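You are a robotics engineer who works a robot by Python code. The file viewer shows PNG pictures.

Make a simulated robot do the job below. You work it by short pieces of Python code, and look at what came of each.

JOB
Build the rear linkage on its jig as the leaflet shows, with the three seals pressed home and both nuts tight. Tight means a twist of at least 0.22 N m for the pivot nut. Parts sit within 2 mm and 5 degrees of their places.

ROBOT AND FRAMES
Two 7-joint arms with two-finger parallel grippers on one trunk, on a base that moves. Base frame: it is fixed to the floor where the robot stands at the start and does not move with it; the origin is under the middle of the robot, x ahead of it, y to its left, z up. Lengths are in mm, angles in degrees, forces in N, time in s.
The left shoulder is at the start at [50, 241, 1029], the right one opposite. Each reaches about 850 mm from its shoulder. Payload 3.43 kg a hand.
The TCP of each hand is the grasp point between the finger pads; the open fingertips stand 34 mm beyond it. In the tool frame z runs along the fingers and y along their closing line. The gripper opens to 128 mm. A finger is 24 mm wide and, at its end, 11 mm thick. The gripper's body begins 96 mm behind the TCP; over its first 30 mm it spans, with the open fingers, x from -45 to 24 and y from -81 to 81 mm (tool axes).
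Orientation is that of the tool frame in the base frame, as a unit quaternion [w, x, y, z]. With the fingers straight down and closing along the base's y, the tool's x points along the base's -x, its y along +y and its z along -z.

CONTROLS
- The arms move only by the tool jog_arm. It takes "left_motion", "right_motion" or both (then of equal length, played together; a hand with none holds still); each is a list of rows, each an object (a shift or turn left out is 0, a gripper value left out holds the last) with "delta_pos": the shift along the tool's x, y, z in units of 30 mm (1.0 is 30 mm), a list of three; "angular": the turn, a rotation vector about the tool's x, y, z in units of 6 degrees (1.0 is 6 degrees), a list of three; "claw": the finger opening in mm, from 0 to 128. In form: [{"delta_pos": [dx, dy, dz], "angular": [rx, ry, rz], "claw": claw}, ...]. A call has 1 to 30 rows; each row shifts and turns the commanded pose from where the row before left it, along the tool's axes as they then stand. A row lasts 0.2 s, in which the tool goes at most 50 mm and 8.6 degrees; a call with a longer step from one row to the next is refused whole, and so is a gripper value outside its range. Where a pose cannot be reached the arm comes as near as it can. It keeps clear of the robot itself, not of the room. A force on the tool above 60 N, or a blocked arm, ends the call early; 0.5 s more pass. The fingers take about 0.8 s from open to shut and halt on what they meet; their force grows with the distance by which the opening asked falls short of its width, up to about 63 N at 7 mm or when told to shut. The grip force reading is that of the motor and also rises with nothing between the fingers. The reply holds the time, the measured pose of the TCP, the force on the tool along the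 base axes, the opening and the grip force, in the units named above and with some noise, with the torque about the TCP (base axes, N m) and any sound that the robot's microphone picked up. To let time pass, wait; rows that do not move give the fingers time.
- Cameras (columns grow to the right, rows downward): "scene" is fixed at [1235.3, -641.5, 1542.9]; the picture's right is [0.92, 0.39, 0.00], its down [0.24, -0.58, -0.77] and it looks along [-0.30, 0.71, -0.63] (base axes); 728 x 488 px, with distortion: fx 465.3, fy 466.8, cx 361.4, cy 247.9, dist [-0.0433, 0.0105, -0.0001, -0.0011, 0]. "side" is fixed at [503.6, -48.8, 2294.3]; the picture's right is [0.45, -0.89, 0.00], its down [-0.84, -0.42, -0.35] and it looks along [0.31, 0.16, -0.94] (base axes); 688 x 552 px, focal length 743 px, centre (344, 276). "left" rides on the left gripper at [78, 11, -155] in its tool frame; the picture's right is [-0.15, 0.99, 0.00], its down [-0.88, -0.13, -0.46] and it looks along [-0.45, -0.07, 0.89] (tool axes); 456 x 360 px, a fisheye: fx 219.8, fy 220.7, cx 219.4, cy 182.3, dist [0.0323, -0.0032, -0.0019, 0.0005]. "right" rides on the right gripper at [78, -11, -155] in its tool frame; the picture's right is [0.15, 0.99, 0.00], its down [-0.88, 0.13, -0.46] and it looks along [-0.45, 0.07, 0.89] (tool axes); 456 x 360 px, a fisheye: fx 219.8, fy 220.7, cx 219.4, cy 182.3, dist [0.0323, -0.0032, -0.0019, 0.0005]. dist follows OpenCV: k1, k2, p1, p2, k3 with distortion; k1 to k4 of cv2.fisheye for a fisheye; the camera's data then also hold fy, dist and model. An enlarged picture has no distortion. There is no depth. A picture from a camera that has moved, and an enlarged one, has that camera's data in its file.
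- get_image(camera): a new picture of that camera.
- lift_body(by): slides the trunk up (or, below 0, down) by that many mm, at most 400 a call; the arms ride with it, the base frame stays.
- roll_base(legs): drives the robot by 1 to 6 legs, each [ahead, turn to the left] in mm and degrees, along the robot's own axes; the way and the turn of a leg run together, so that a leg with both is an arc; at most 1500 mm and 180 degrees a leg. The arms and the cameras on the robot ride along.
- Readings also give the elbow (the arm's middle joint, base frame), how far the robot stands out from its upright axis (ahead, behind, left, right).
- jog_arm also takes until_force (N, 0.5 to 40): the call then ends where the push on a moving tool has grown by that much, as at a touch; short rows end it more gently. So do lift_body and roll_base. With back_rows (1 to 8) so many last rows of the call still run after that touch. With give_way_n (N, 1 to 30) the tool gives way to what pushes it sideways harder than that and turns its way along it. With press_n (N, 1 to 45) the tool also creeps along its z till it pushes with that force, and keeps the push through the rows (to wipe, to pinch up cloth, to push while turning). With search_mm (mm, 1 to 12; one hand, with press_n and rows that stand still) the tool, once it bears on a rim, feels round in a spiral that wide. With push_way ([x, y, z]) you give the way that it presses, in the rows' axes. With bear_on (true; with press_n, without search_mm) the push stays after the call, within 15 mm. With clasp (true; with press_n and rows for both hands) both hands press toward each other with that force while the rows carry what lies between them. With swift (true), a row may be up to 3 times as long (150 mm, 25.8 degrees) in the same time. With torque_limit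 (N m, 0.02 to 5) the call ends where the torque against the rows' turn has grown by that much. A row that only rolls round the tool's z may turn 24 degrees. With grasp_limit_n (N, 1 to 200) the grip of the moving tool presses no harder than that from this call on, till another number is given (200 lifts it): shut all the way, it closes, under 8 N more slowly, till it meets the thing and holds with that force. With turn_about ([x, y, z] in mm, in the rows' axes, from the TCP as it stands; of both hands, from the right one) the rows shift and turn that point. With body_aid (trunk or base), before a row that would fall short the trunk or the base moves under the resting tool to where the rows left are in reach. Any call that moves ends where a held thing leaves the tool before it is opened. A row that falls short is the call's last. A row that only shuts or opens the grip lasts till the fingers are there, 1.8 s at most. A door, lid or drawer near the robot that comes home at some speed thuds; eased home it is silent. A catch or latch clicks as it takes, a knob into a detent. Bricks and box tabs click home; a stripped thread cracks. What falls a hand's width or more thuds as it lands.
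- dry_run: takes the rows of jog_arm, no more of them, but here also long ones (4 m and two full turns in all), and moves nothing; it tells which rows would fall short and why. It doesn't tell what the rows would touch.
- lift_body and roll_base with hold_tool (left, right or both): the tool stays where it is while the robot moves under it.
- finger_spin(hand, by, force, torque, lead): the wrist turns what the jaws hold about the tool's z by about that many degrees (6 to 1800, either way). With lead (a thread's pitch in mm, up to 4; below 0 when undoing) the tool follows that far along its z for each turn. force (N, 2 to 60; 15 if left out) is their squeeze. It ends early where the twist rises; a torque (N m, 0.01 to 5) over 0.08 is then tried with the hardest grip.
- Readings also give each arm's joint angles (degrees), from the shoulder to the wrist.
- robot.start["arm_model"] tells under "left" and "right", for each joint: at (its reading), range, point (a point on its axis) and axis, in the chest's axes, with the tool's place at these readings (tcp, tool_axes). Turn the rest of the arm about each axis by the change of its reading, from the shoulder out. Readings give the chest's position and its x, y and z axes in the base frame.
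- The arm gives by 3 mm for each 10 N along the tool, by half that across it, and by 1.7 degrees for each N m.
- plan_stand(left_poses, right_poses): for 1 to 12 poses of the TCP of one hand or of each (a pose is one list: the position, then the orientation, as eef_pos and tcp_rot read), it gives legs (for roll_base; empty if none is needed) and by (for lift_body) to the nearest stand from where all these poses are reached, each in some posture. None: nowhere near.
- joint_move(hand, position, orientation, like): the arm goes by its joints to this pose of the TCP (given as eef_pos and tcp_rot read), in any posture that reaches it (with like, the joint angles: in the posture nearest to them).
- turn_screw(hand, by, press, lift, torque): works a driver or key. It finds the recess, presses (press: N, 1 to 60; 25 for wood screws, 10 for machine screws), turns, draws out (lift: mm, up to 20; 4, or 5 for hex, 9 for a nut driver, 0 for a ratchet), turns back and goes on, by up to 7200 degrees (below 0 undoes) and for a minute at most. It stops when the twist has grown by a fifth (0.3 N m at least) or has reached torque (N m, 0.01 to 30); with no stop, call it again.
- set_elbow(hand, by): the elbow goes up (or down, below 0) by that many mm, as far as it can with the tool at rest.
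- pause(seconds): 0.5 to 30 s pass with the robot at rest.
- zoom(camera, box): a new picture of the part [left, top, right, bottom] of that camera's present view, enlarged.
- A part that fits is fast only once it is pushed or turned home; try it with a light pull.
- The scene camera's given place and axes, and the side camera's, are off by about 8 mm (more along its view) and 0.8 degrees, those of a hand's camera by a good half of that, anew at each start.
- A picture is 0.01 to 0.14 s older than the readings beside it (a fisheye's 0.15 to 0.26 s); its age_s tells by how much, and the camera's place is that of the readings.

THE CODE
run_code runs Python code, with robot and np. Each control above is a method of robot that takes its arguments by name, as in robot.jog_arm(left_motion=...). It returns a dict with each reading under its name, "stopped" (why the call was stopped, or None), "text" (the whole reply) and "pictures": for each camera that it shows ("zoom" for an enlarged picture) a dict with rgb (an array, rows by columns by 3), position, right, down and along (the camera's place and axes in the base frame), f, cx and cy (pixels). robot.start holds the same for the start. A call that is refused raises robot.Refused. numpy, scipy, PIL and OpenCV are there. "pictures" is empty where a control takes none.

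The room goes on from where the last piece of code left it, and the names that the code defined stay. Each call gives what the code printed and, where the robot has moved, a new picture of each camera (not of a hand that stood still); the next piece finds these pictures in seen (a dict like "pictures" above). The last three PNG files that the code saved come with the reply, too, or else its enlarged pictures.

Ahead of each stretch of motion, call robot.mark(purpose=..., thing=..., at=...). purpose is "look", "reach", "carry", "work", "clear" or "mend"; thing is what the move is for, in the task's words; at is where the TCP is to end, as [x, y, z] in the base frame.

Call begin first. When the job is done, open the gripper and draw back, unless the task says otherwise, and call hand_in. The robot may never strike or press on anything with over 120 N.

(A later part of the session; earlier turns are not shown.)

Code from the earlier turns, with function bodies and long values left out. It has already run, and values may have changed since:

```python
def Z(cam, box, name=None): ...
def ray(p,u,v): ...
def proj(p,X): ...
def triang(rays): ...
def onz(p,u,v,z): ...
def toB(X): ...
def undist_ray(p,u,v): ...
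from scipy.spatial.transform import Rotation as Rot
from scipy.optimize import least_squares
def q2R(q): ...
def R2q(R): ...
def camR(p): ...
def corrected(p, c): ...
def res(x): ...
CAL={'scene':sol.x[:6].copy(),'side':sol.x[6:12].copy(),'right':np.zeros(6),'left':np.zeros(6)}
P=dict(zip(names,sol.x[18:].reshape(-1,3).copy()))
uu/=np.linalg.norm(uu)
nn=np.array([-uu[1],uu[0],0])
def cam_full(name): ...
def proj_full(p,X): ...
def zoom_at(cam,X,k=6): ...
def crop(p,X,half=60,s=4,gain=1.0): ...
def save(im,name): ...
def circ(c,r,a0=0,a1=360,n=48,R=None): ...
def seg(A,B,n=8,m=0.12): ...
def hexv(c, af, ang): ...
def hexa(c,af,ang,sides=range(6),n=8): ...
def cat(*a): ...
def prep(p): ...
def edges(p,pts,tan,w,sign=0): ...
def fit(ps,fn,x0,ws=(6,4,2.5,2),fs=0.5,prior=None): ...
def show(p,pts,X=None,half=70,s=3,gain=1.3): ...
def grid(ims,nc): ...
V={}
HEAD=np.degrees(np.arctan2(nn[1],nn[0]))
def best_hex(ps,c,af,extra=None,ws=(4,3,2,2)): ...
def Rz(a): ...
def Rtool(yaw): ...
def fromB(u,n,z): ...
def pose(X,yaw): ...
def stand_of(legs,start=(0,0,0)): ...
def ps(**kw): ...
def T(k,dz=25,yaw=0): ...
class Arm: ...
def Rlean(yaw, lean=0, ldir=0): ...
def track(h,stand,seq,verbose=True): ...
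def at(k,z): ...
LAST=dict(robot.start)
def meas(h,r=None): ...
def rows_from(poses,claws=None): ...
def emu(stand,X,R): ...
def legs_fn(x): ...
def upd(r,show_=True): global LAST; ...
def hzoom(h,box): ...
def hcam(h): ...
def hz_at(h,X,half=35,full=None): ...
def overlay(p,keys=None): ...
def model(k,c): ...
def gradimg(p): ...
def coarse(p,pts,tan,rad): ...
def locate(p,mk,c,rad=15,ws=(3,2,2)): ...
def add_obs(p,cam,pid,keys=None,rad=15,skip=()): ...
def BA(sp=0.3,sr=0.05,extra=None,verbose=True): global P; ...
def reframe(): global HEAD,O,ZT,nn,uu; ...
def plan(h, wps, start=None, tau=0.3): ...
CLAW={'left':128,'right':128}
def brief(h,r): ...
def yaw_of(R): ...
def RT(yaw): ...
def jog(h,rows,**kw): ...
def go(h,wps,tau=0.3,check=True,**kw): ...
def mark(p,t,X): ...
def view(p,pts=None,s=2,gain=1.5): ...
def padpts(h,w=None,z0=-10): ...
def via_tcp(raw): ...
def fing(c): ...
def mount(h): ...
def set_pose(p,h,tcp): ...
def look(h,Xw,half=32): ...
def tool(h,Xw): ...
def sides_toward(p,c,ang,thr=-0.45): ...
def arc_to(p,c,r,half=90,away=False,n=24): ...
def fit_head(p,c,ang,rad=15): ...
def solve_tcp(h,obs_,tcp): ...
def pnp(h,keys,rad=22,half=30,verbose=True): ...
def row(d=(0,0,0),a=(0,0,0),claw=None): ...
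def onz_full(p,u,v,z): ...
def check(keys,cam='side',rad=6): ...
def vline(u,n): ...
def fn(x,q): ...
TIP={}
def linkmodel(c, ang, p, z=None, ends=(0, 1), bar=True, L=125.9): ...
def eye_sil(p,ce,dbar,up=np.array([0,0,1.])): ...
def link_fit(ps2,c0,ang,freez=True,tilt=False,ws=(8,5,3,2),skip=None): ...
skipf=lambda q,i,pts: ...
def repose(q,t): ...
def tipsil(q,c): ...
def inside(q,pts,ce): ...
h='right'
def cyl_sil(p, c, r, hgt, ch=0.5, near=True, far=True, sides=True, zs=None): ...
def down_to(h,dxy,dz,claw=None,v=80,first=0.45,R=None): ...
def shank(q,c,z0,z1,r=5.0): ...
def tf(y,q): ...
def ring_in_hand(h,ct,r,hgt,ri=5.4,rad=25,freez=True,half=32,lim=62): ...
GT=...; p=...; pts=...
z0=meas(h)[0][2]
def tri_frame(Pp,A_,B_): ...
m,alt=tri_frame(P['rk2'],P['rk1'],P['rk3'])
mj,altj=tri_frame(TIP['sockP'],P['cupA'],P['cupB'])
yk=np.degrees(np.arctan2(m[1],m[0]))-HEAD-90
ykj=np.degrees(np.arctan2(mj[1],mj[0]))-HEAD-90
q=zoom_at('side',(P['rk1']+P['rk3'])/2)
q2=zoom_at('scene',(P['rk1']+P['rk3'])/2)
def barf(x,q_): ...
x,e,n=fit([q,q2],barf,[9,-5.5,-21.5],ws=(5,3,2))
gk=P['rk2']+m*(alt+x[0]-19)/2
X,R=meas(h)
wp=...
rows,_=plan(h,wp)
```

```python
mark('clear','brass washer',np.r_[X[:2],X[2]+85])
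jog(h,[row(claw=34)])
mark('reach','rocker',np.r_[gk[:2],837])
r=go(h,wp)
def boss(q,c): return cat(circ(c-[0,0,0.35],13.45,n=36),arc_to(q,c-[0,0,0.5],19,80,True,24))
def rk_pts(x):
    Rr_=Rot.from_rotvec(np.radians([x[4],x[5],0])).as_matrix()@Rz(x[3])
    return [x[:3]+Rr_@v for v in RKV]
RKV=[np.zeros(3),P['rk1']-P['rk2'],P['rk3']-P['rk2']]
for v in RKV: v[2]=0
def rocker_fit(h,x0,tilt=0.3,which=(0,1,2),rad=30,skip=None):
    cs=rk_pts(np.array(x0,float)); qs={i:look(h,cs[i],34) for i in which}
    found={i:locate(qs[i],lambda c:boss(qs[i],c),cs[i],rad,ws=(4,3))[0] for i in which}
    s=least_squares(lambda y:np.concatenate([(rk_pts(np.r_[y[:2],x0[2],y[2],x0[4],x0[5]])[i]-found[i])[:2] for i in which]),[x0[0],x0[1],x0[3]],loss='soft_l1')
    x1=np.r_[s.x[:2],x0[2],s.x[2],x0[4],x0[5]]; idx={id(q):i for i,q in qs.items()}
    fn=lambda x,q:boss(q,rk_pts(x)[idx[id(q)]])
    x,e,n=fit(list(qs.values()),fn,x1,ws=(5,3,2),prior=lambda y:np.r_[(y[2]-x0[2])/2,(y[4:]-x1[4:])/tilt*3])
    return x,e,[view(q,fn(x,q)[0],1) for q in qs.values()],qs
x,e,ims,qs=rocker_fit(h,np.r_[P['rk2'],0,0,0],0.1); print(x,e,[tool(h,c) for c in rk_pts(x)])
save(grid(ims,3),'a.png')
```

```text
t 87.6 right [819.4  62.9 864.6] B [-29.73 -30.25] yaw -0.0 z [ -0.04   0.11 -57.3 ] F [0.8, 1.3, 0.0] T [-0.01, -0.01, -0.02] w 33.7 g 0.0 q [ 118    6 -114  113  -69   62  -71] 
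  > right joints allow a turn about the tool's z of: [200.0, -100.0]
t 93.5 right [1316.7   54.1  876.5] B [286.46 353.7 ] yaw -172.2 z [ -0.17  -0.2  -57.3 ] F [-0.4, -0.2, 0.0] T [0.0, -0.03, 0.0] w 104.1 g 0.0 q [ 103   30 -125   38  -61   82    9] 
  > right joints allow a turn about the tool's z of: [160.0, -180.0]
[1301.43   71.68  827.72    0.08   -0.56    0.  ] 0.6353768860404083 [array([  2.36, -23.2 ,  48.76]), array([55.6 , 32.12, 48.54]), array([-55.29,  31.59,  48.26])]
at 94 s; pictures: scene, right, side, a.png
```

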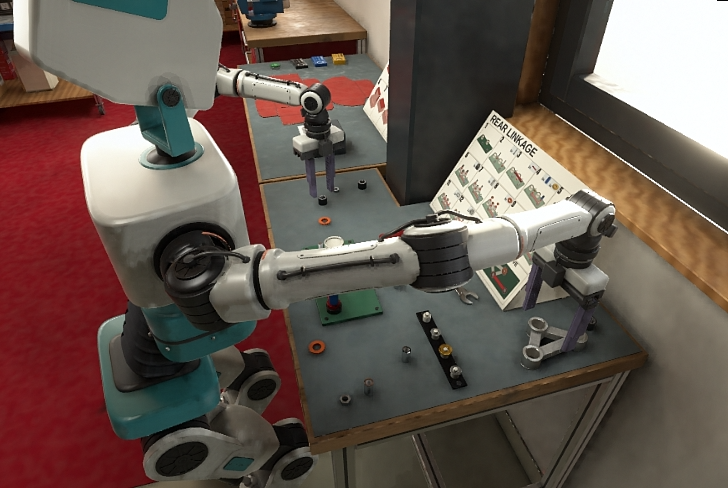

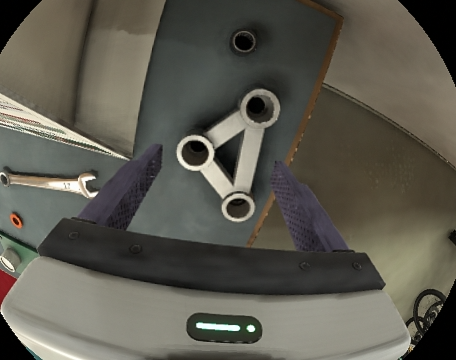

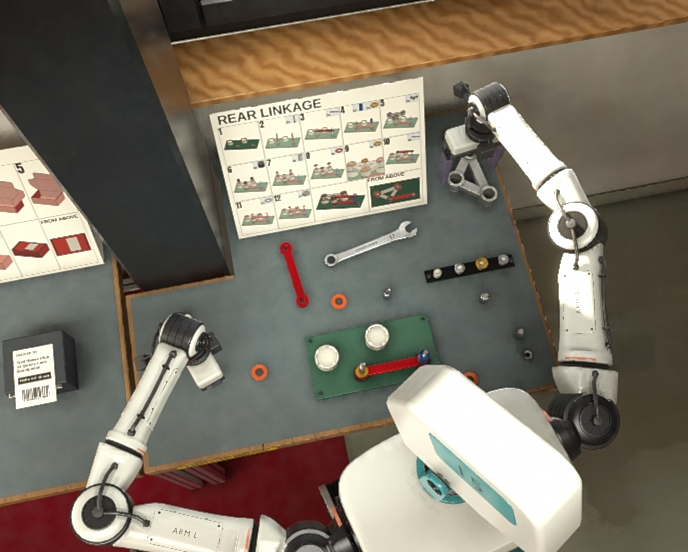

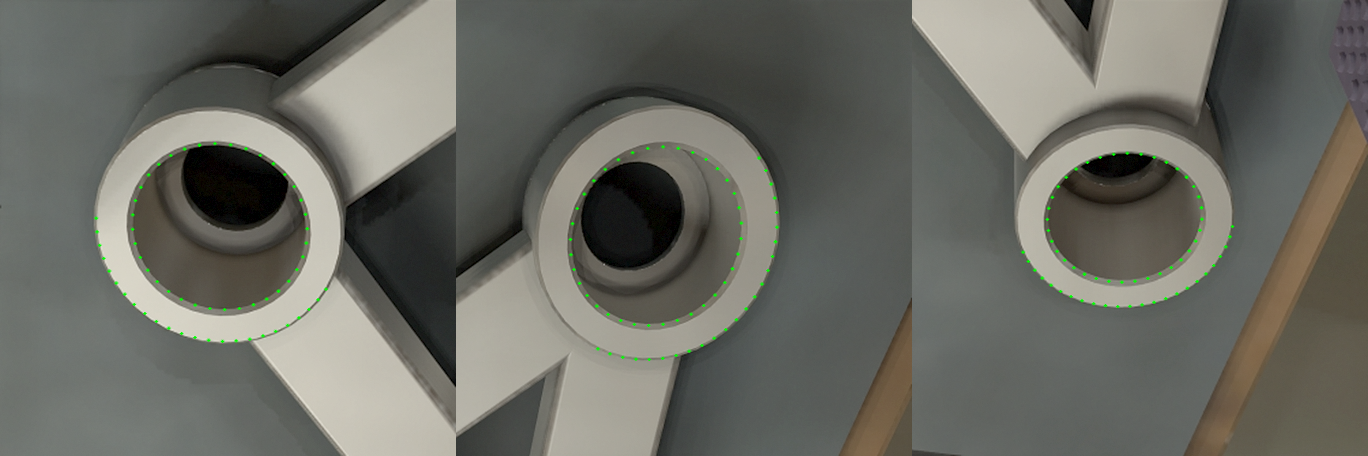

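```python
r=go(h,down_to(h,(2.3,-0.2),38,claw=96,R=meas(h)[1]@Rz(0.27)),tau=0.15)
r=jog(h,[row(claw=0)],grasp_limit_n=200)
def boss(q,c): return cat(circ(c,14.1,n=36),arc_to(q,c-[0,0,0.6],19,80,True,24))
x,e,ims,qs=rocker_fit(h,np.r_[P['rk2'],0,0,0],0.1); RK_T=[tool(h,c) for c in rk_pts(x)]; print(x,e,RK_T)
save(grid(ims,3),'a.png')
```

```text
t 94.8 right [1320.5   55.6  838.2] B [287.65 357.61] yaw -172.7 z [  0.26  -0.02 -57.3 ] F [0.2, 0.0, -1.2] T [0.0, -0.02, 0.01] w 96.2 g 0.1 q [  98   30 -125   37  -61   78    9] 
  > right joints allow a turn about the tool's z of: [160.0, -180.0]
t 95.9 right [1320.5   55.6  838.2] B [287.65 357.61] yaw -172.7 z [  0.21   0.09 -57.3 ] F [0.4, 0.6, -1.1] T [-0.12, 0.04, 0.02] w 82.7 g 62.6 q [  98   30 -125   37  -61   78    9] 
  > right joints allow a turn about the tool's z of: [160.0, -180.0]
[1303.07   70.76  828.75    0.13   -0.41   -0.  ] 0.43283272398350314 [array([ -1.32, -23.08,   9.41]), array([52.42, 31.76,  9.69]), array([-58.47,  32.23,   8.72])]
at 96 s; pictures: scene, right, side, a.png
```

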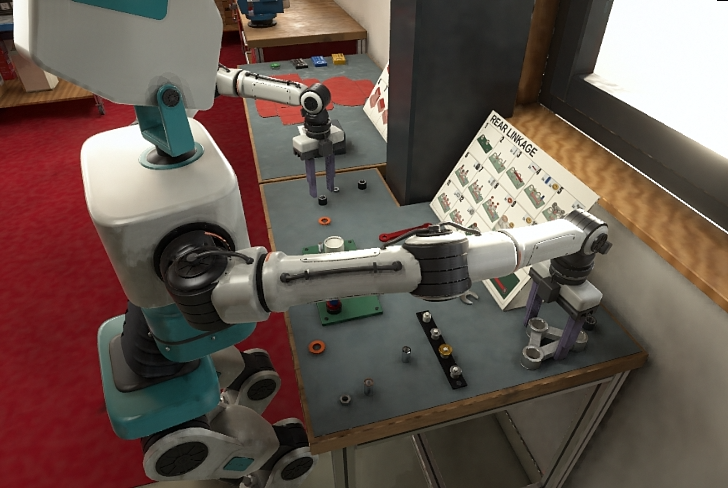

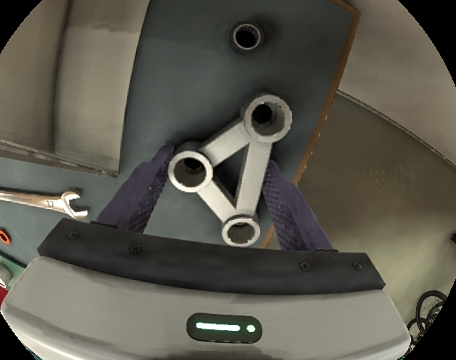

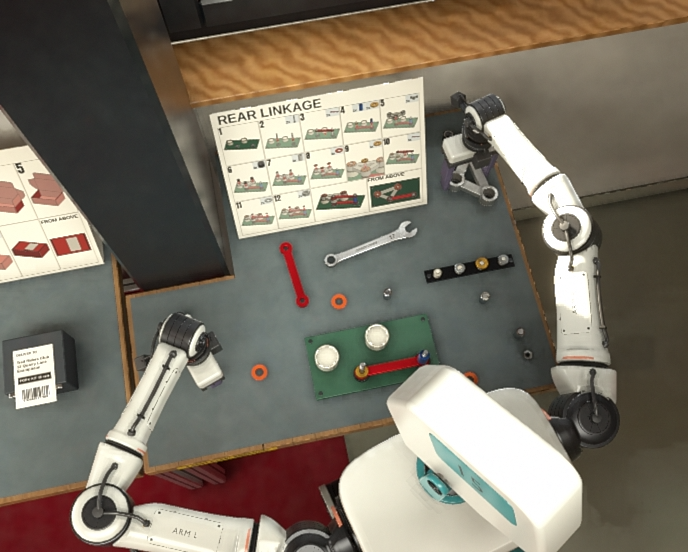

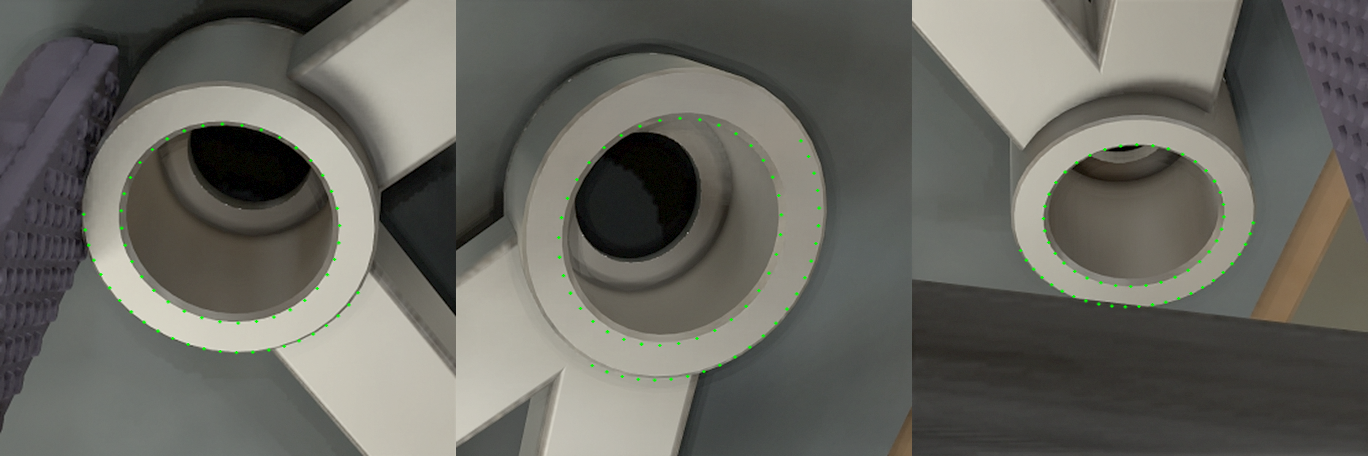

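```python
X,R=meas(h); Rj=RT(ykj-0.2)
tg=TIP['sockP']-Rj@np.r_[RK_T[0][:2],0]
print(np.linalg.norm(P['cupA']-P['cupB']),np.linalg.norm(RKV[1]-RKV[2]))
mark('carry','rocker',np.r_[tg[:2],872])
r=go(h,[dict(X=X+[0,0,50]-3*nn,v=110),dict(X=np.r_[tg[:2],950]+40*nn+20*uu,R=RT(ykj-6),v=190),dict(X=np.r_[tg[:2],950],R=Rj,v=120),dict(X=np.r_[tg[:2],936],v=70)])
t,_=pnp(h,['seal_R','seal_mid','scr4','scr3','seal_L','scr1','linkR_n','bear_L1'])
RKV=[np.zeros(3)]+[np.r_[(P[k]-P['sockP'])[:2],0] for k in ('cupA','cupB')]
X,R=meas(h)
x,e,ims,qs=rocker_fit(h,np.r_[X+R@RK_T[0],0,0,0],0.3,rad=12); RK_T=[tool(h,c) for c in rk_pts(x)]; print(x,e,RK_T)
for c,k in zip(RK_T,['sockP','cupA','cupB']): print(k,(P[k]-t[0])@t[1]-c)
save(grid(ims,3),'a.png')
```

```text
110.87678967556477 110.8950451495824
t 100.3 right [829.3  81.8 936.5] B [-38.37 -10.74] yaw -78.8 z [ -0.43   0.16 -57.3 ] F [1.3, -0.1, -3.2] T [-0.03, 0.05, -0.01] w 82.7 g 62.9 q [ 118   10 -103  107  -65   75    2] 
  > right joints allow a turn about the tool's z of: [220.0, -180.0]
pnp 6 [829.53  79.28 935.97] d [ 0.23 -2.52 -0.53 -0.05  0.06 -0.01] sd [0.22 0.17 0.11 0.05 0.08 0.03] max px 1.3 z [ -0.49   0.1  -57.3 ]
[814.41  64.01 928.75  -0.24  -0.41   0.44] 0.325685694506528 [array([ -0.23, -23.18,   7.82]), array([53.16, 31.88,  8.57]), array([-57.71,  32.03,   7.88])]
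sockP [ -2.32   1.69 107.73]
cupA [-1.93  1.38 88.72]
cupB [-1.93  1.87 88.53]
at 100 s; pictures: scene, right, side, a.png
```

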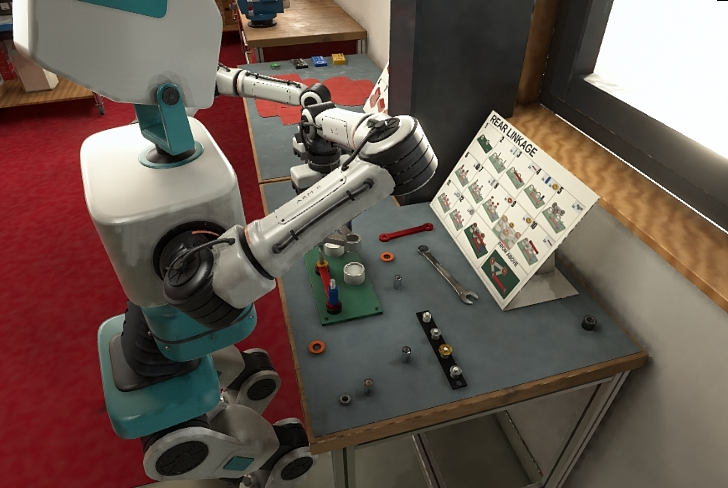

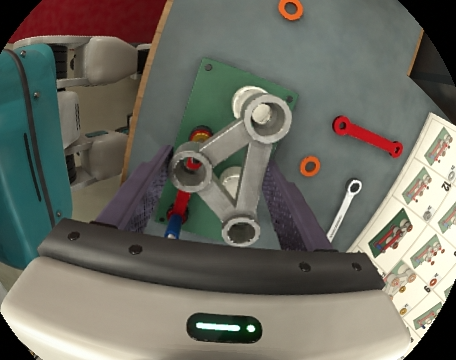

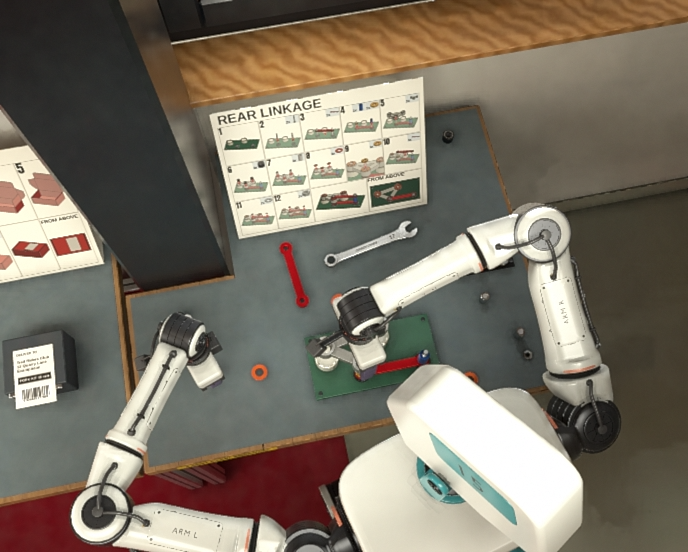

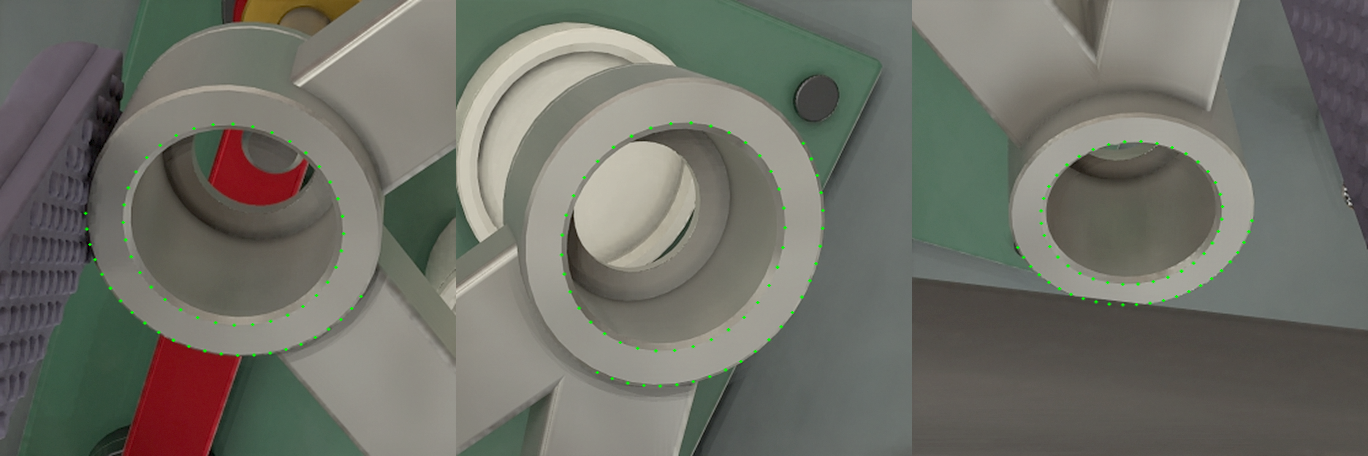

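```python
def go_from(h,t,wps,tau=0.2,**kw):
    rows,c=plan(h,wps,start=t,tau=tau)
    for j in range(0,len(rows),30):
        r=jog(h,rows[j:j+30],**kw)
        if r['stopped']: break
    return r
def upright(R): return RT(yaw_of(R))
Rj=Rz(0.25)@upright(t[1]); Rj=Rj
tg=np.mean([P[k]-Rj@c for c,k in zip(RK_T,['sockP','cupA','cupB'])],0); print([(P[k]-Rj@c-tg)[:2] for c,k in zip(RK_T,['sockP','cupA','cupB'])],tg-t[0])
r=go_from(h,t,[dict(X=np.r_[tg[:2],931],R=Rj,v=30),dict(X=np.r_[tg[:2],878],v=45)],tau=0.15)
t,_=pnp(h,['seal_R','seal_mid','scr4','scr3','seal_L','scr1','linkR_n','bear_L1'])
X,R=meas(h)
x,e,ims,qs=rocker_fit(h,np.r_[X+R@RK_T[0],0,0,0],0.3,rad=12); RK_T=[tool(h,c) for c in rk_pts(x)]; print(x,e,RK_T)
for c,k in zip(RK_T,['sockP','cupA','cupB']): print(k,(P[k]-t[0])@t[1]-c)
q=zoom_at('scene',P['cupB']+[0,0,10])
cB=t[0]+t[1]@RK_T[2]
save(grid(ims[:2]+[show(q,np.vstack([circ(cB,14.1)[0],arc_to(q,cB-[0,0,26.8],19)[0]]),P['cupB']+[0,0,10],76,3)],3),'a.png')
```

```text
[array([ 0., -0.]), array([-0.01, -0.  ]), array([0.  , 0.01])] [  1.79   0.06 -95.08]
t 102.4 right [831.7  82.7 880.6] B [-37.58  -8.3 ] yaw -78.8 z [  0.28  -0.23 -57.3 ] F [-0.3, 0.4, -1.8] T [-0.04, 0.03, 0.0] w 82.7 g 62.5 q [ 113    9 -108  108  -72   70    5] 
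  > right joints allow a turn about the tool's z of: [200.0, -180.0]
pnp 4 [831.04  80.39 879.07] d [-0.66 -2.31 -1.53 -0.05 -0.48 -0.12] sd [0.28 0.18 0.43 0.13 0.19 0.03] max px 2.0 z [  0.77  -0.28 -57.29]
[816.92  64.89 873.16  -0.26  -1.13  -0.06] 0.27667808714623754 [array([ -0.22, -23.14,   7.43]), array([53.16, 31.92,  8.62]), array([-57.71,  32.05,   7.82])]
sockP [-0.27 -0.95 51.03]
cupA [-0.16 -1.2  30.96]
cupB [-0.15 -0.48 33.22]
at 102 s; pictures: scene, right, side, a.png
```

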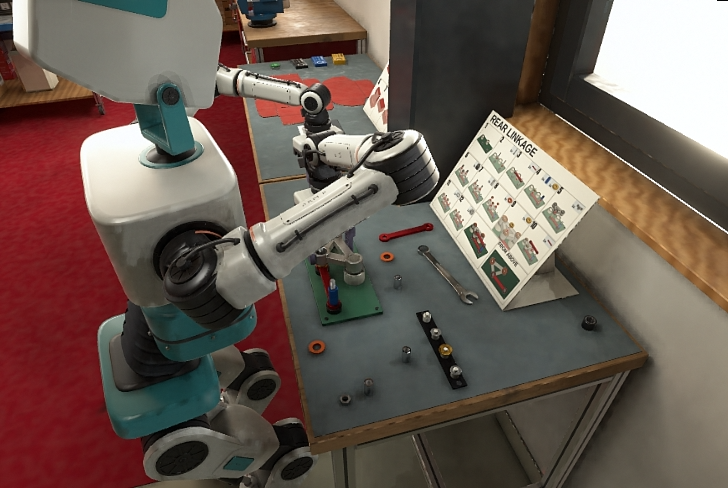

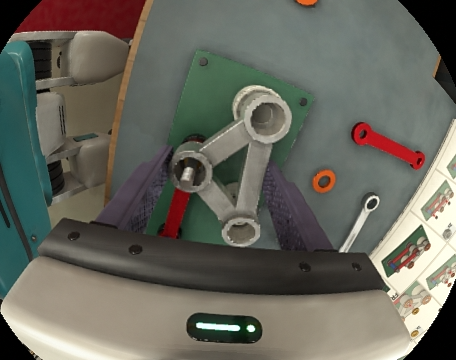

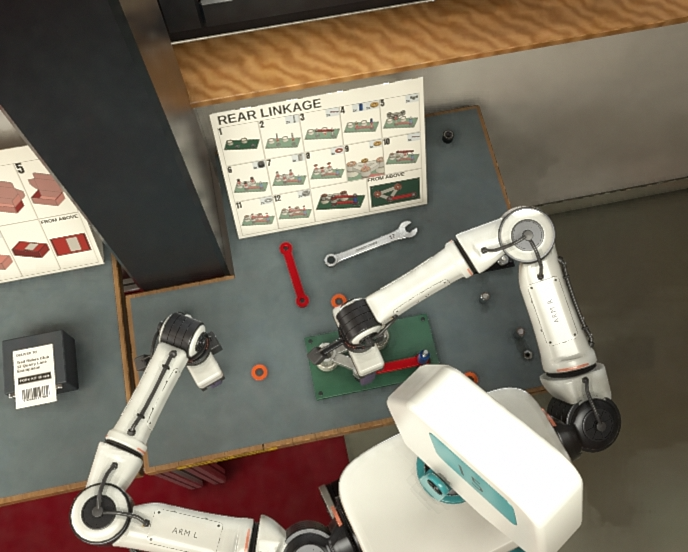

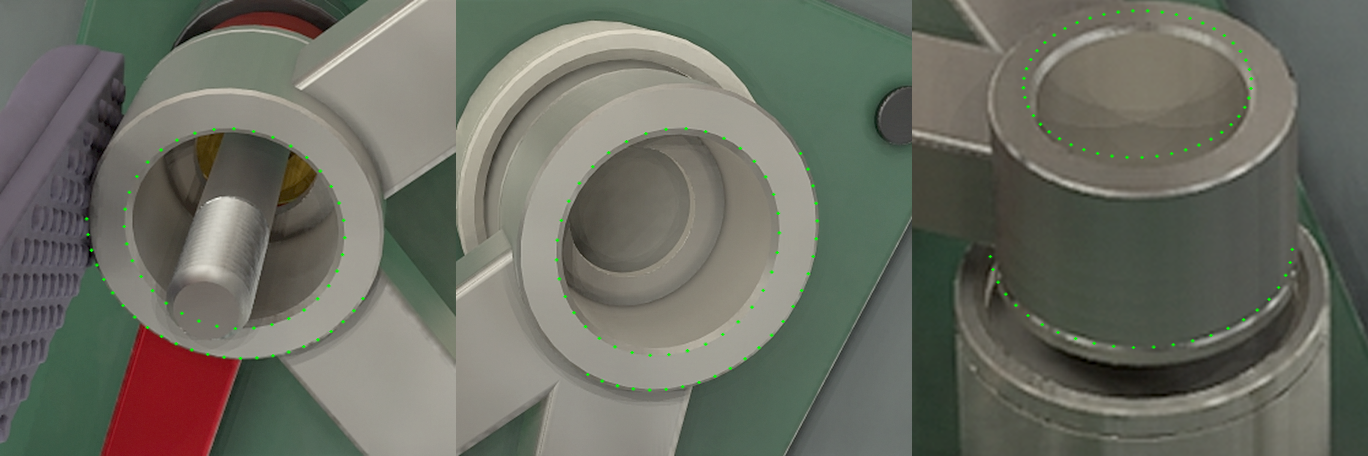

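```python
sB=[zoom_at('scene',P['cupB']+[0,0,25]),zoom_at('side',P['cupB']+[0,0,25])]; sA=zoom_at('side',P['cupA']+[0,0,25])
cB,e,fr=locate(sB[0],lambda c:boss(sB[0],c),np.r_[P['cupB'][:2],870],10); print('B scene',toB(cB)-toB(P['cupB']),e)
cB2,e,fr=locate(sB[1],lambda c:boss(sB[1],c),np.r_[P['cupB'][:2],870],6); print('B side',toB(cB2)-toB(P['cupB']),e)
cA,e,fr=locate(sA,lambda c:boss(sA,c),np.r_[P['cupA'][:2],870],6); print('A side',toB(cA)-toB(P['cupA']),e)
q=qs[1]; X,R=meas(h); bA=X+R@RK_T[1]
d=q['position']-bA; a=np.degrees(np.arctan2(d[1],d[0]))
mk=lambda c:circ(c-[0,0,0.3],23.55,a-80,a+80,40)
cc,e,fr=locate(q,mk,np.r_[bA[:2],bA[2]-31.5],14); print('cup A - boss A in hand cam (tool)',(cc-bA)@R,e, 'bench',toB(bA)-toB(cc))
save(grid([show(sB[0],boss(sB[0],cB)[0],cB,76,3),show(sB[1],boss(sB[1],cB2)[0],cB2,76,3),show(sA,boss(sA,cA)[0],cA,76,3),view(q,mk(cc)[0],1)],4),'a.png')
```

```text
B scene [-0.91  0.83 31.04] 0.24951743418192276
B side [-1.5   1.17 31.04] 0.7454022300339985
A side [-0.46  1.02 31.06] 0.7372249918683382
cup A - boss A in hand cam (tool) [ 0.2  -1.34 31.5 ] 0.20285707764708108 bench [-0.26  1.31 31.5 ]
at 102 s; pictures: a.png
```

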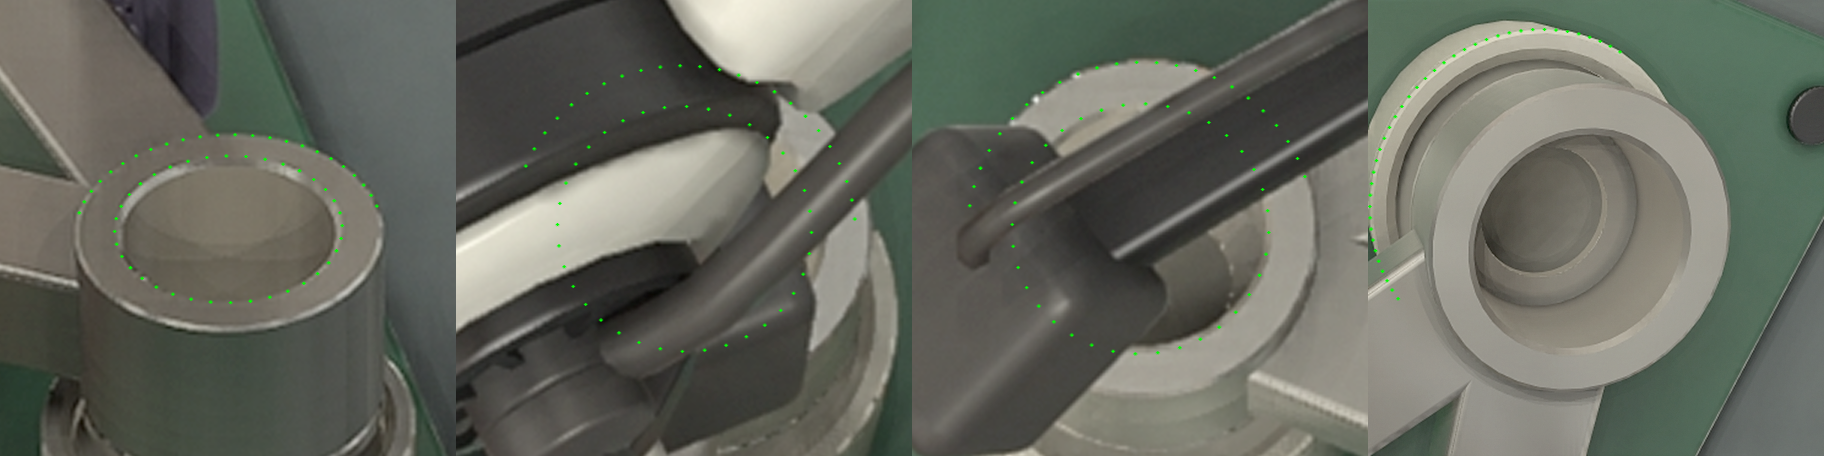

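```python
z0=meas(h)[0][2]
r=jog(h,[row((-0.1,-1.1,1.5))]+[row((0,0,2))]*6,until_force=8)
print(z0-meas(h)[0][2])
q=zoom_at('scene',P['cupB']+[0,0,15])
cB,e,fr=locate(q,lambda c:boss(q,c),np.r_[P['cupB'][:2],862.5],10); print('B scene',toB(cB)-toB(P['cupB']),e)
X,R=meas(h)
save(grid([show(q,boss(q,cB)[0],P['cupB']+[0,0,10],76,3),view(look(h,X+R@RK_T[1],34),None,1),view(look(h,X+R@RK_T[0],34),None,1)],3),'a.png')
```

```text
t 104.3 right [832.1  81.1 872.5] B [-36.08  -8.98] yaw -78.7 z [  0.23   0.28 -57.3 ] F [-0.3, 0.0, -2.0] T [0.01, 0.03, -0.02] w 82.7 g 62.8 q [ 112    9 -109  109  -73   69    5] STOP stopped in row 7 (right hand): the force on the tool changed by as much as was asked; the commanded pose now lies on the row's line, as far along as the tool got
  > right joints allow a turn about the tool's z of: [200.0, -180.0]
  > stopped in row 7 (right hand): the force on the tool changed by as much as was asked; the commanded pose now lies on the row's line, as far along as the tool got
8.100000000000023
B scene [-0.47 -0.27 23.54] 0.24859270706259837
at 104 s; pictures: scene, right, side, a.png
```

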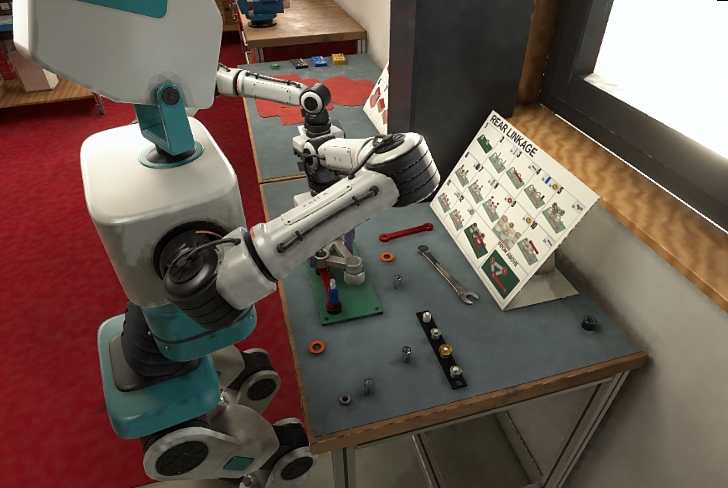

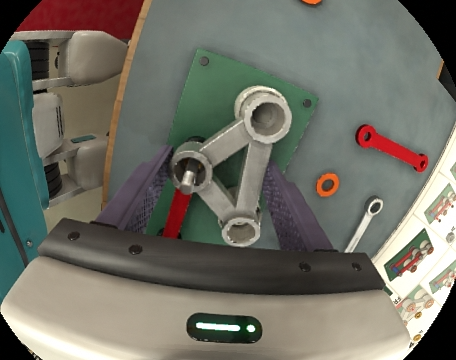

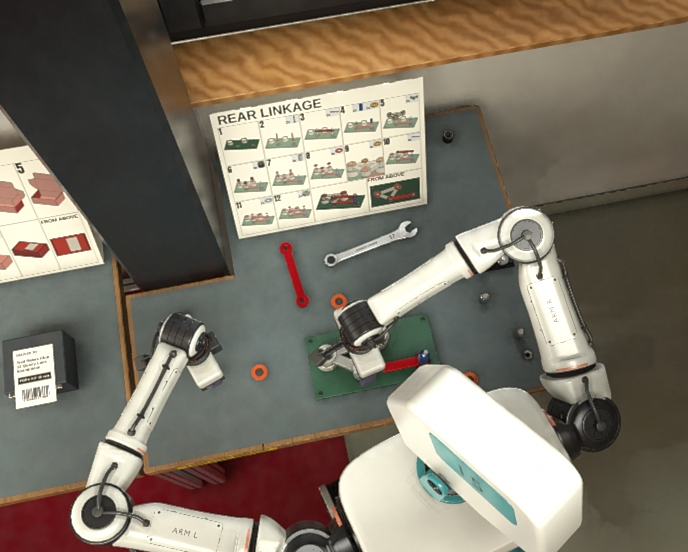

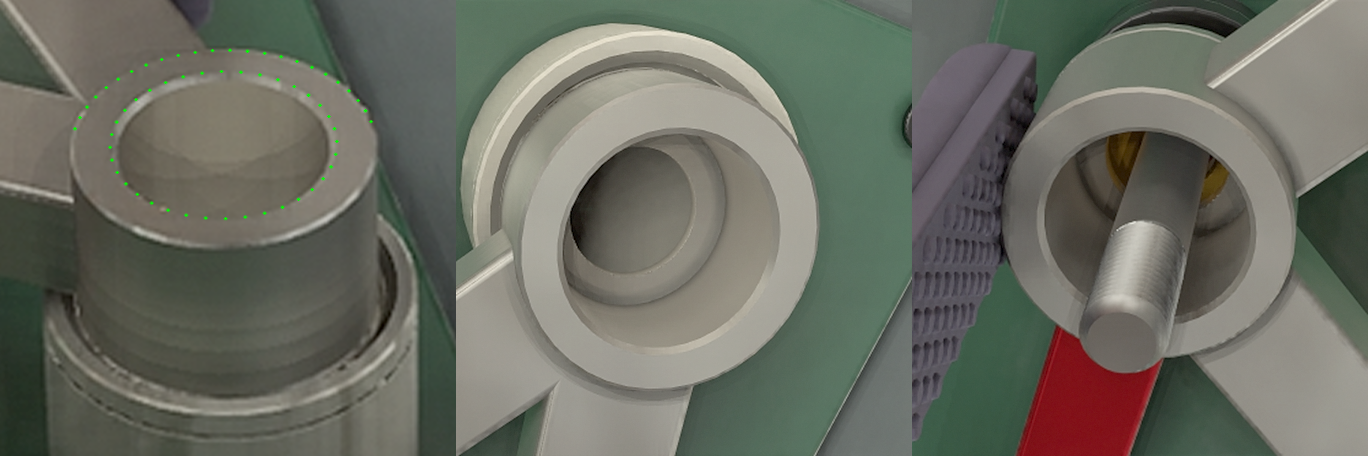

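```python
X,R=meas(h)
RB=Rlean(HEAD-172,30,HEAD+8); print(RB[:,2]@nn,RB[:,0]@nn,RB[2,0],RB[2,1])
ld=Rz(HEAD+8)@[1,0,0]
corner=P['bear_R']-2*ld-[0,0,9]
gB=corner-RB@[-12,0,34]; print(toB(gB),'bearing top in tool',(P['bear_R']-gB)@RB)
wp=[dict(X=X+[0,0,75],v=150),dict(X=fromB(255,250,945),R=Rlean(HEAD-150,18,HEAD+12),claw=44,v=220),dict(X=gB+[0,0,45],R=RB,v=200),dict(X=gB+[0,0,24],v=100)]
CLAW[h]=98
rows,_=plan(h,wp); print(len(rows),robot.dry_run(right_motion=rows[:30])['text'])
rows,_=plan(h,wp[:-1]+[dict(X=gB,v=100)]); print(len(rows),robot.dry_run(right_motion=rows[:30])['text'])
mark('clear','rocker',X+[0,0,75])
jog(h,[row(claw=98)])
mark('reach','far needle bearing',gB)
r=go(h,wp)
def bear(q,c,R=None): return cat(circ(c,8.6,n=30),circ(c,10.1,n=30),arc_to(q,c-[0,0,0.5],12.9,65,True,20))
p=look(h,P['bear_R'],30); c,e,fr=locate(p,lambda c:bear(p,c),P['bear_R'],40); print(c-P['bear_R'],e,fr,tool(h,c))
save(view(p,bear(p,c)[0],1.3),'a.png')
```

```text
0.4951340343707852 0.857597304086755 0.5 -4.1632647355279784e-17
[281.49 460.23 846.02] bearing top in tool [-5.77  0.   27.21]
22 every row is in reach
23 every row is in reach
t 105.5 right [832.   80.9 872.4] B [-35.98  -9.18] yaw -78.7 z [  0.28  -0.23 -57.3 ] F [0.3, 0.5, -0.4] T [-0.03, -0.01, 0.02] w 97.8 g 0.0 q [ 112    8 -109  108  -72   70    5] 
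  > right joints allow a turn about the tool's z of: [200.0, -180.0]
t 110.2 right [1396.9  126.2  869.3] B [279.88 461.34] yaw -171.9 z [ 19.87  20.73 -49.59] F [1.3, 0.6, 0.0] T [-0.01, 0.02, -0.03] w 44.6 g 0.0 q [  97   36 -114   45  -79   51   15] 
  > right joints allow a turn about the tool's z of: [160.0, -180.0]
[-1.54  2.03  0.  ] 0.4970264277429951 0.9 [-18.26  -1.24  46.89]
at 110 s; pictures: scene, right, side, a.png
```

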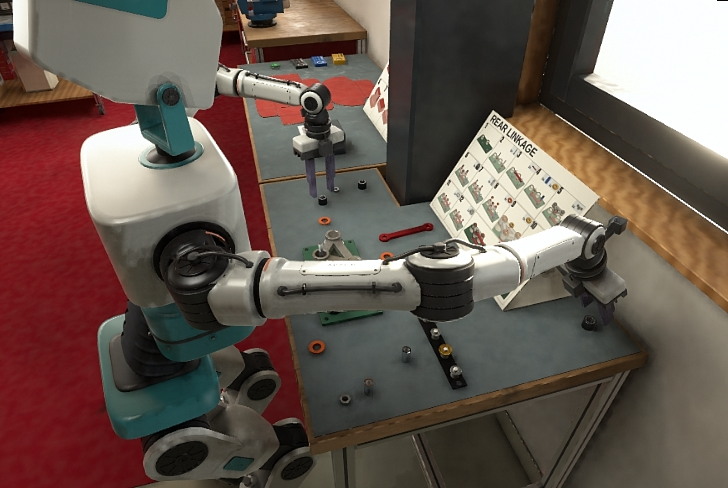

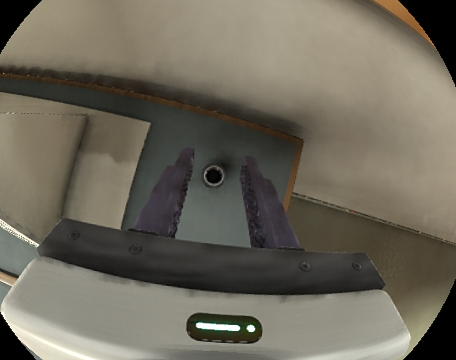

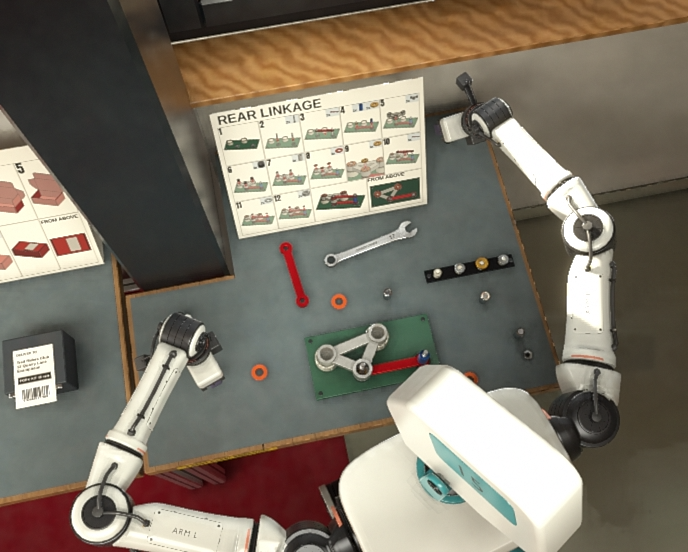

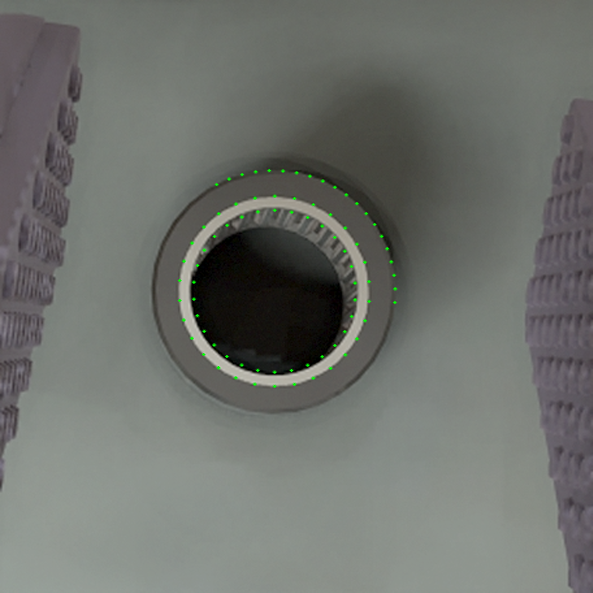

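```python
BOSS={}
for k,kk in [('A','cupA'),('B','cupB'),('P','sockP')]:
    c0=np.r_[P[kk][:2],862.3]; qq=[zoom_at('side',c0)]+([zoom_at('scene',c0)] if k=='A' else [])
    f_=lambda x,q:cat(circ(x-[0,0,0.9],13.2,n=36) if q['cam']=='scene' else arc_to(q,x-[0,0,0.9],13.2,80,False,30),arc_to(q,x-[0,0,0.6],19,85,True,30))
    x,e,n=fit(qq,f_,c0,ws=(3,2,2),prior=lambda y:[(y[2]-(BOSS['A'][2] if BOSS else 862.3))/(0.01 if BOSS else 5)]); BOSS[k]=x; print(k,toB(x)-toB(P[kk]),x[2],e)
x,e,n=fit(p,lambda x,q:cat(circ(np.r_[x[:2],c[2]],x[2]),circ(np.r_[x[:2],c[2]],x[3]),circ(np.r_[x[:2],c[2]-0.5],x[4])),np.r_[c[:2],8.85,10.05,13],ws=(3,2)); print(x,e)
def bear(q,c,lim=65): return cat(circ(c,8.85,n=30),circ(c,10.05,n=30),arc_to(q,c-[0,0,0.5],12.9,lim,True,20))
c=np.r_[x[:2],c[2]]; X,R=meas(h)
g=c-2*ld-[0,0,9]-R@[-12,0,34]; print(g-X)
r=go(h,[dict(X=np.r_[g[:2],X[2]-9],v=50,claw=38),dict(X=g,v=50)],tau=0.15)
p=look(h,P['bear_R'],30); c,e,fr=locate(p,lambda c:bear(p,c),c,20); print(e,fr,tool(h,c))
off=tool(h,c)
if abs(off[1])<2:
    r=jog(h,([row((0,off[1],0))] if abs(off[1])>0.7 else [])+[row(claw=0)],grasp_limit_n=30)
    p=look(h,P['bear_R'],30); c,e,fr=locate(p,lambda c:bear(p,c,0.1),c,20); print(e,fr,tool(h,c))
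q=zoom_at('scene',P['bear_R'])
save(grid([view(p,bear(p,c)[0],1.2),crop(q,P['bear_R'],68,4,1.8)[0]],2),'a.png')
```

```text
A [ 0.11 -0.5  24.45] 863.3896811309048 0.24657501182317043
B [ 0.07 -0.49 24.43] 863.3896837423068 0.4467988879544406
P [ 0.49 -0.68 42.89] 863.3896846151853 0.3223303568355219
[1401.37  132.53    8.9    10.04   12.96] 0.05614201153293584
[ -1.57   0.14 -23.29]
t 111.3 right [1394.5  125.9  847.4] B [278.62 459.27] yaw -171.8 z [ 19.9  20.9 -49.5] F [-0.1, 0.6, -0.3] T [0.01, -0.01, 0.0] w 38.5 g 0.0 q [  95   36 -115   45  -80   48   16] 
  > right joints allow a turn about the tool's z of: [160.0, -180.0]
0.2528994994768306 0.9875 [-6.35  0.21 28.51]
t 112.8 right [1394.5  125.9  847.3] B [278.62 459.27] yaw -171.8 z [ 19.9  20.9 -49.5] F [-0.3, -0.3, 0.0] T [0.01, 0.0, 0.01] w 24.6 g 30.5 q [  95   36 -115   45  -80   48   16] 
  > right joints allow a turn about the tool's z of: [160.0, -180.0]
0.38191230475235755 0.9875 [-6.11  0.06 28.54]
at 113 s; pictures: scene, right, side, a.png
```

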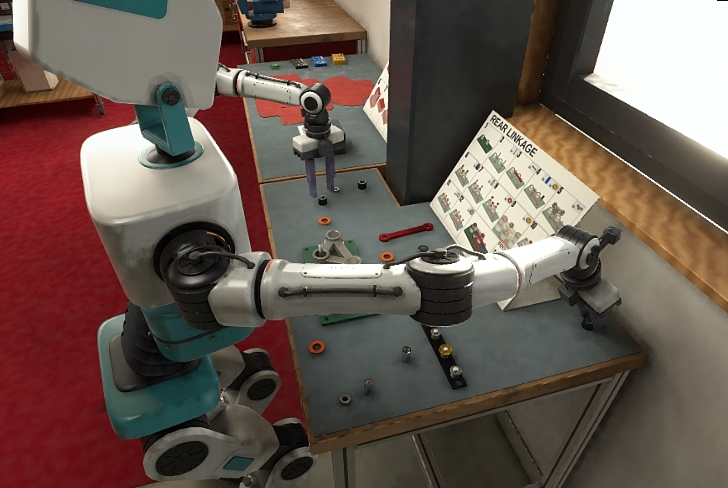

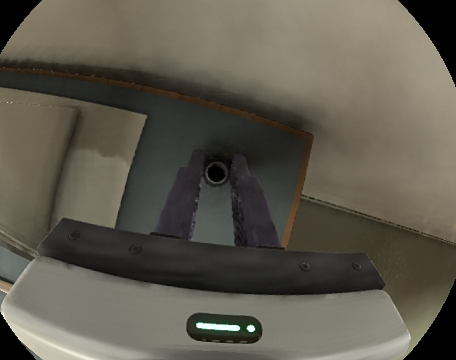

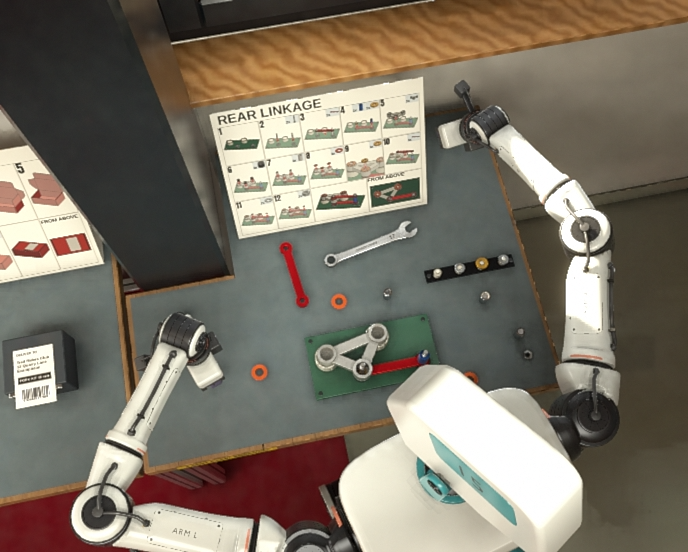

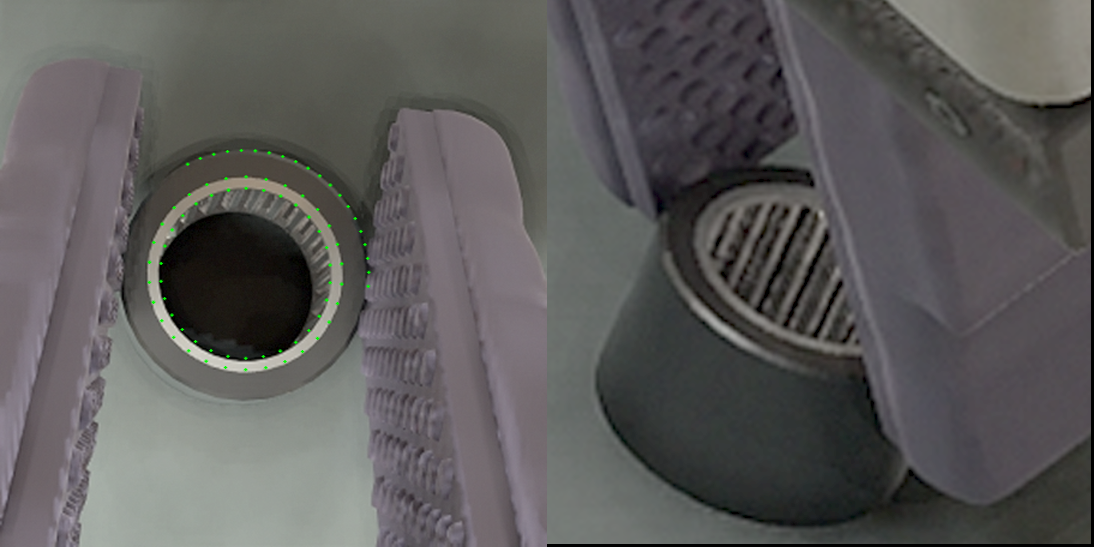

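```python
X,R=meas(h); BT=tool(h,c); AXT=R.T@[0,0,1]
R2=Rz(62)@R; tg=BOSS['B']+[0,0,25.5]-R2@BT
mark('carry','needle bearing',tg-[0,0,17])
r=go(h,[dict(X=X+[0,0,55]-10*nn,v=120),dict(X=tg+[0,0,28]+25*nn+15*uu,R=Rz(58)@R,v=220),dict(X=tg+[0,0,22],R=R2,v=120),dict(X=tg,v=70)])
X,R=meas(h); c0=X+R@BT
p=look(h,c0-[0,0,10],34); c,e,fr=locate(p,lambda c:bear(p,c,0.1),c0,10); print(e,fr,tool(h,c))
t,_=pnp(h,['seal_R','seal_mid','scr4','scr3','seal_L','scr1','scr2','linkR_n'])
pp=repose(p,t); cm=t[0]+t[1]@tool(h,c); print('pnp offset',toB(BOSS['B'])-toB(cm))
q=zoom_at('scene',BOSS['B']+[0,0,10]); q2=zoom_at('side',BOSS['B']+[0,0,10])
pts=np.vstack([circ(BOSS['B']-[0,0,.6],19)[0],circ(cm,10.05)[0]])
save(grid([view(pp,pts,1.3),show(q,pts,BOSS['B']+[0,0,10],74,4,1.6),show(q2,pts,BOSS['B']+[0,0,10],74,4,1.6)],3),'a.png')
```

```text
t 115.5 right [1139.7   68.   930.3] B [165.49 223.74] yaw -140.6 z [  7.6   25.72 -50.64] F [-0.7, -0.6, -0.7] T [0.0, 0.01, -0.02] w 24.6 g 30.5 q [ 120   57 -119  112  -92   57   30] STOP stopped in row 12 (right hand): the force on the tool passed its limit at 65 N (the readings are from after the stop); the commanded pose is now the measured one
  > right joints allow a turn about the tool's z of: [140.0, -200.0]
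  > stops so far: 1, the hardest at 65 N
  > stopped in row 12 (right hand): the force on the tool passed its limit at 65 N (the readings are from after the stop); the commanded pose is now the measured one
0.3754885672495175 0.925 [-6.28  0.19 28.45]
pnp 2 [1144.45   65.11  930.14] d [ 4.75 -2.89 -0.16 -0.03  0.08 -0.15] sd [0.46 0.92 1.86 0.25 0.21 0.12] max px 0.1 z [  7.6   25.67 -50.66]
pnp offset [-151.73 -200.76  -38.68]
at 116 s; hardest force stop 65 N; pictures: scene, right, side, a.png
```

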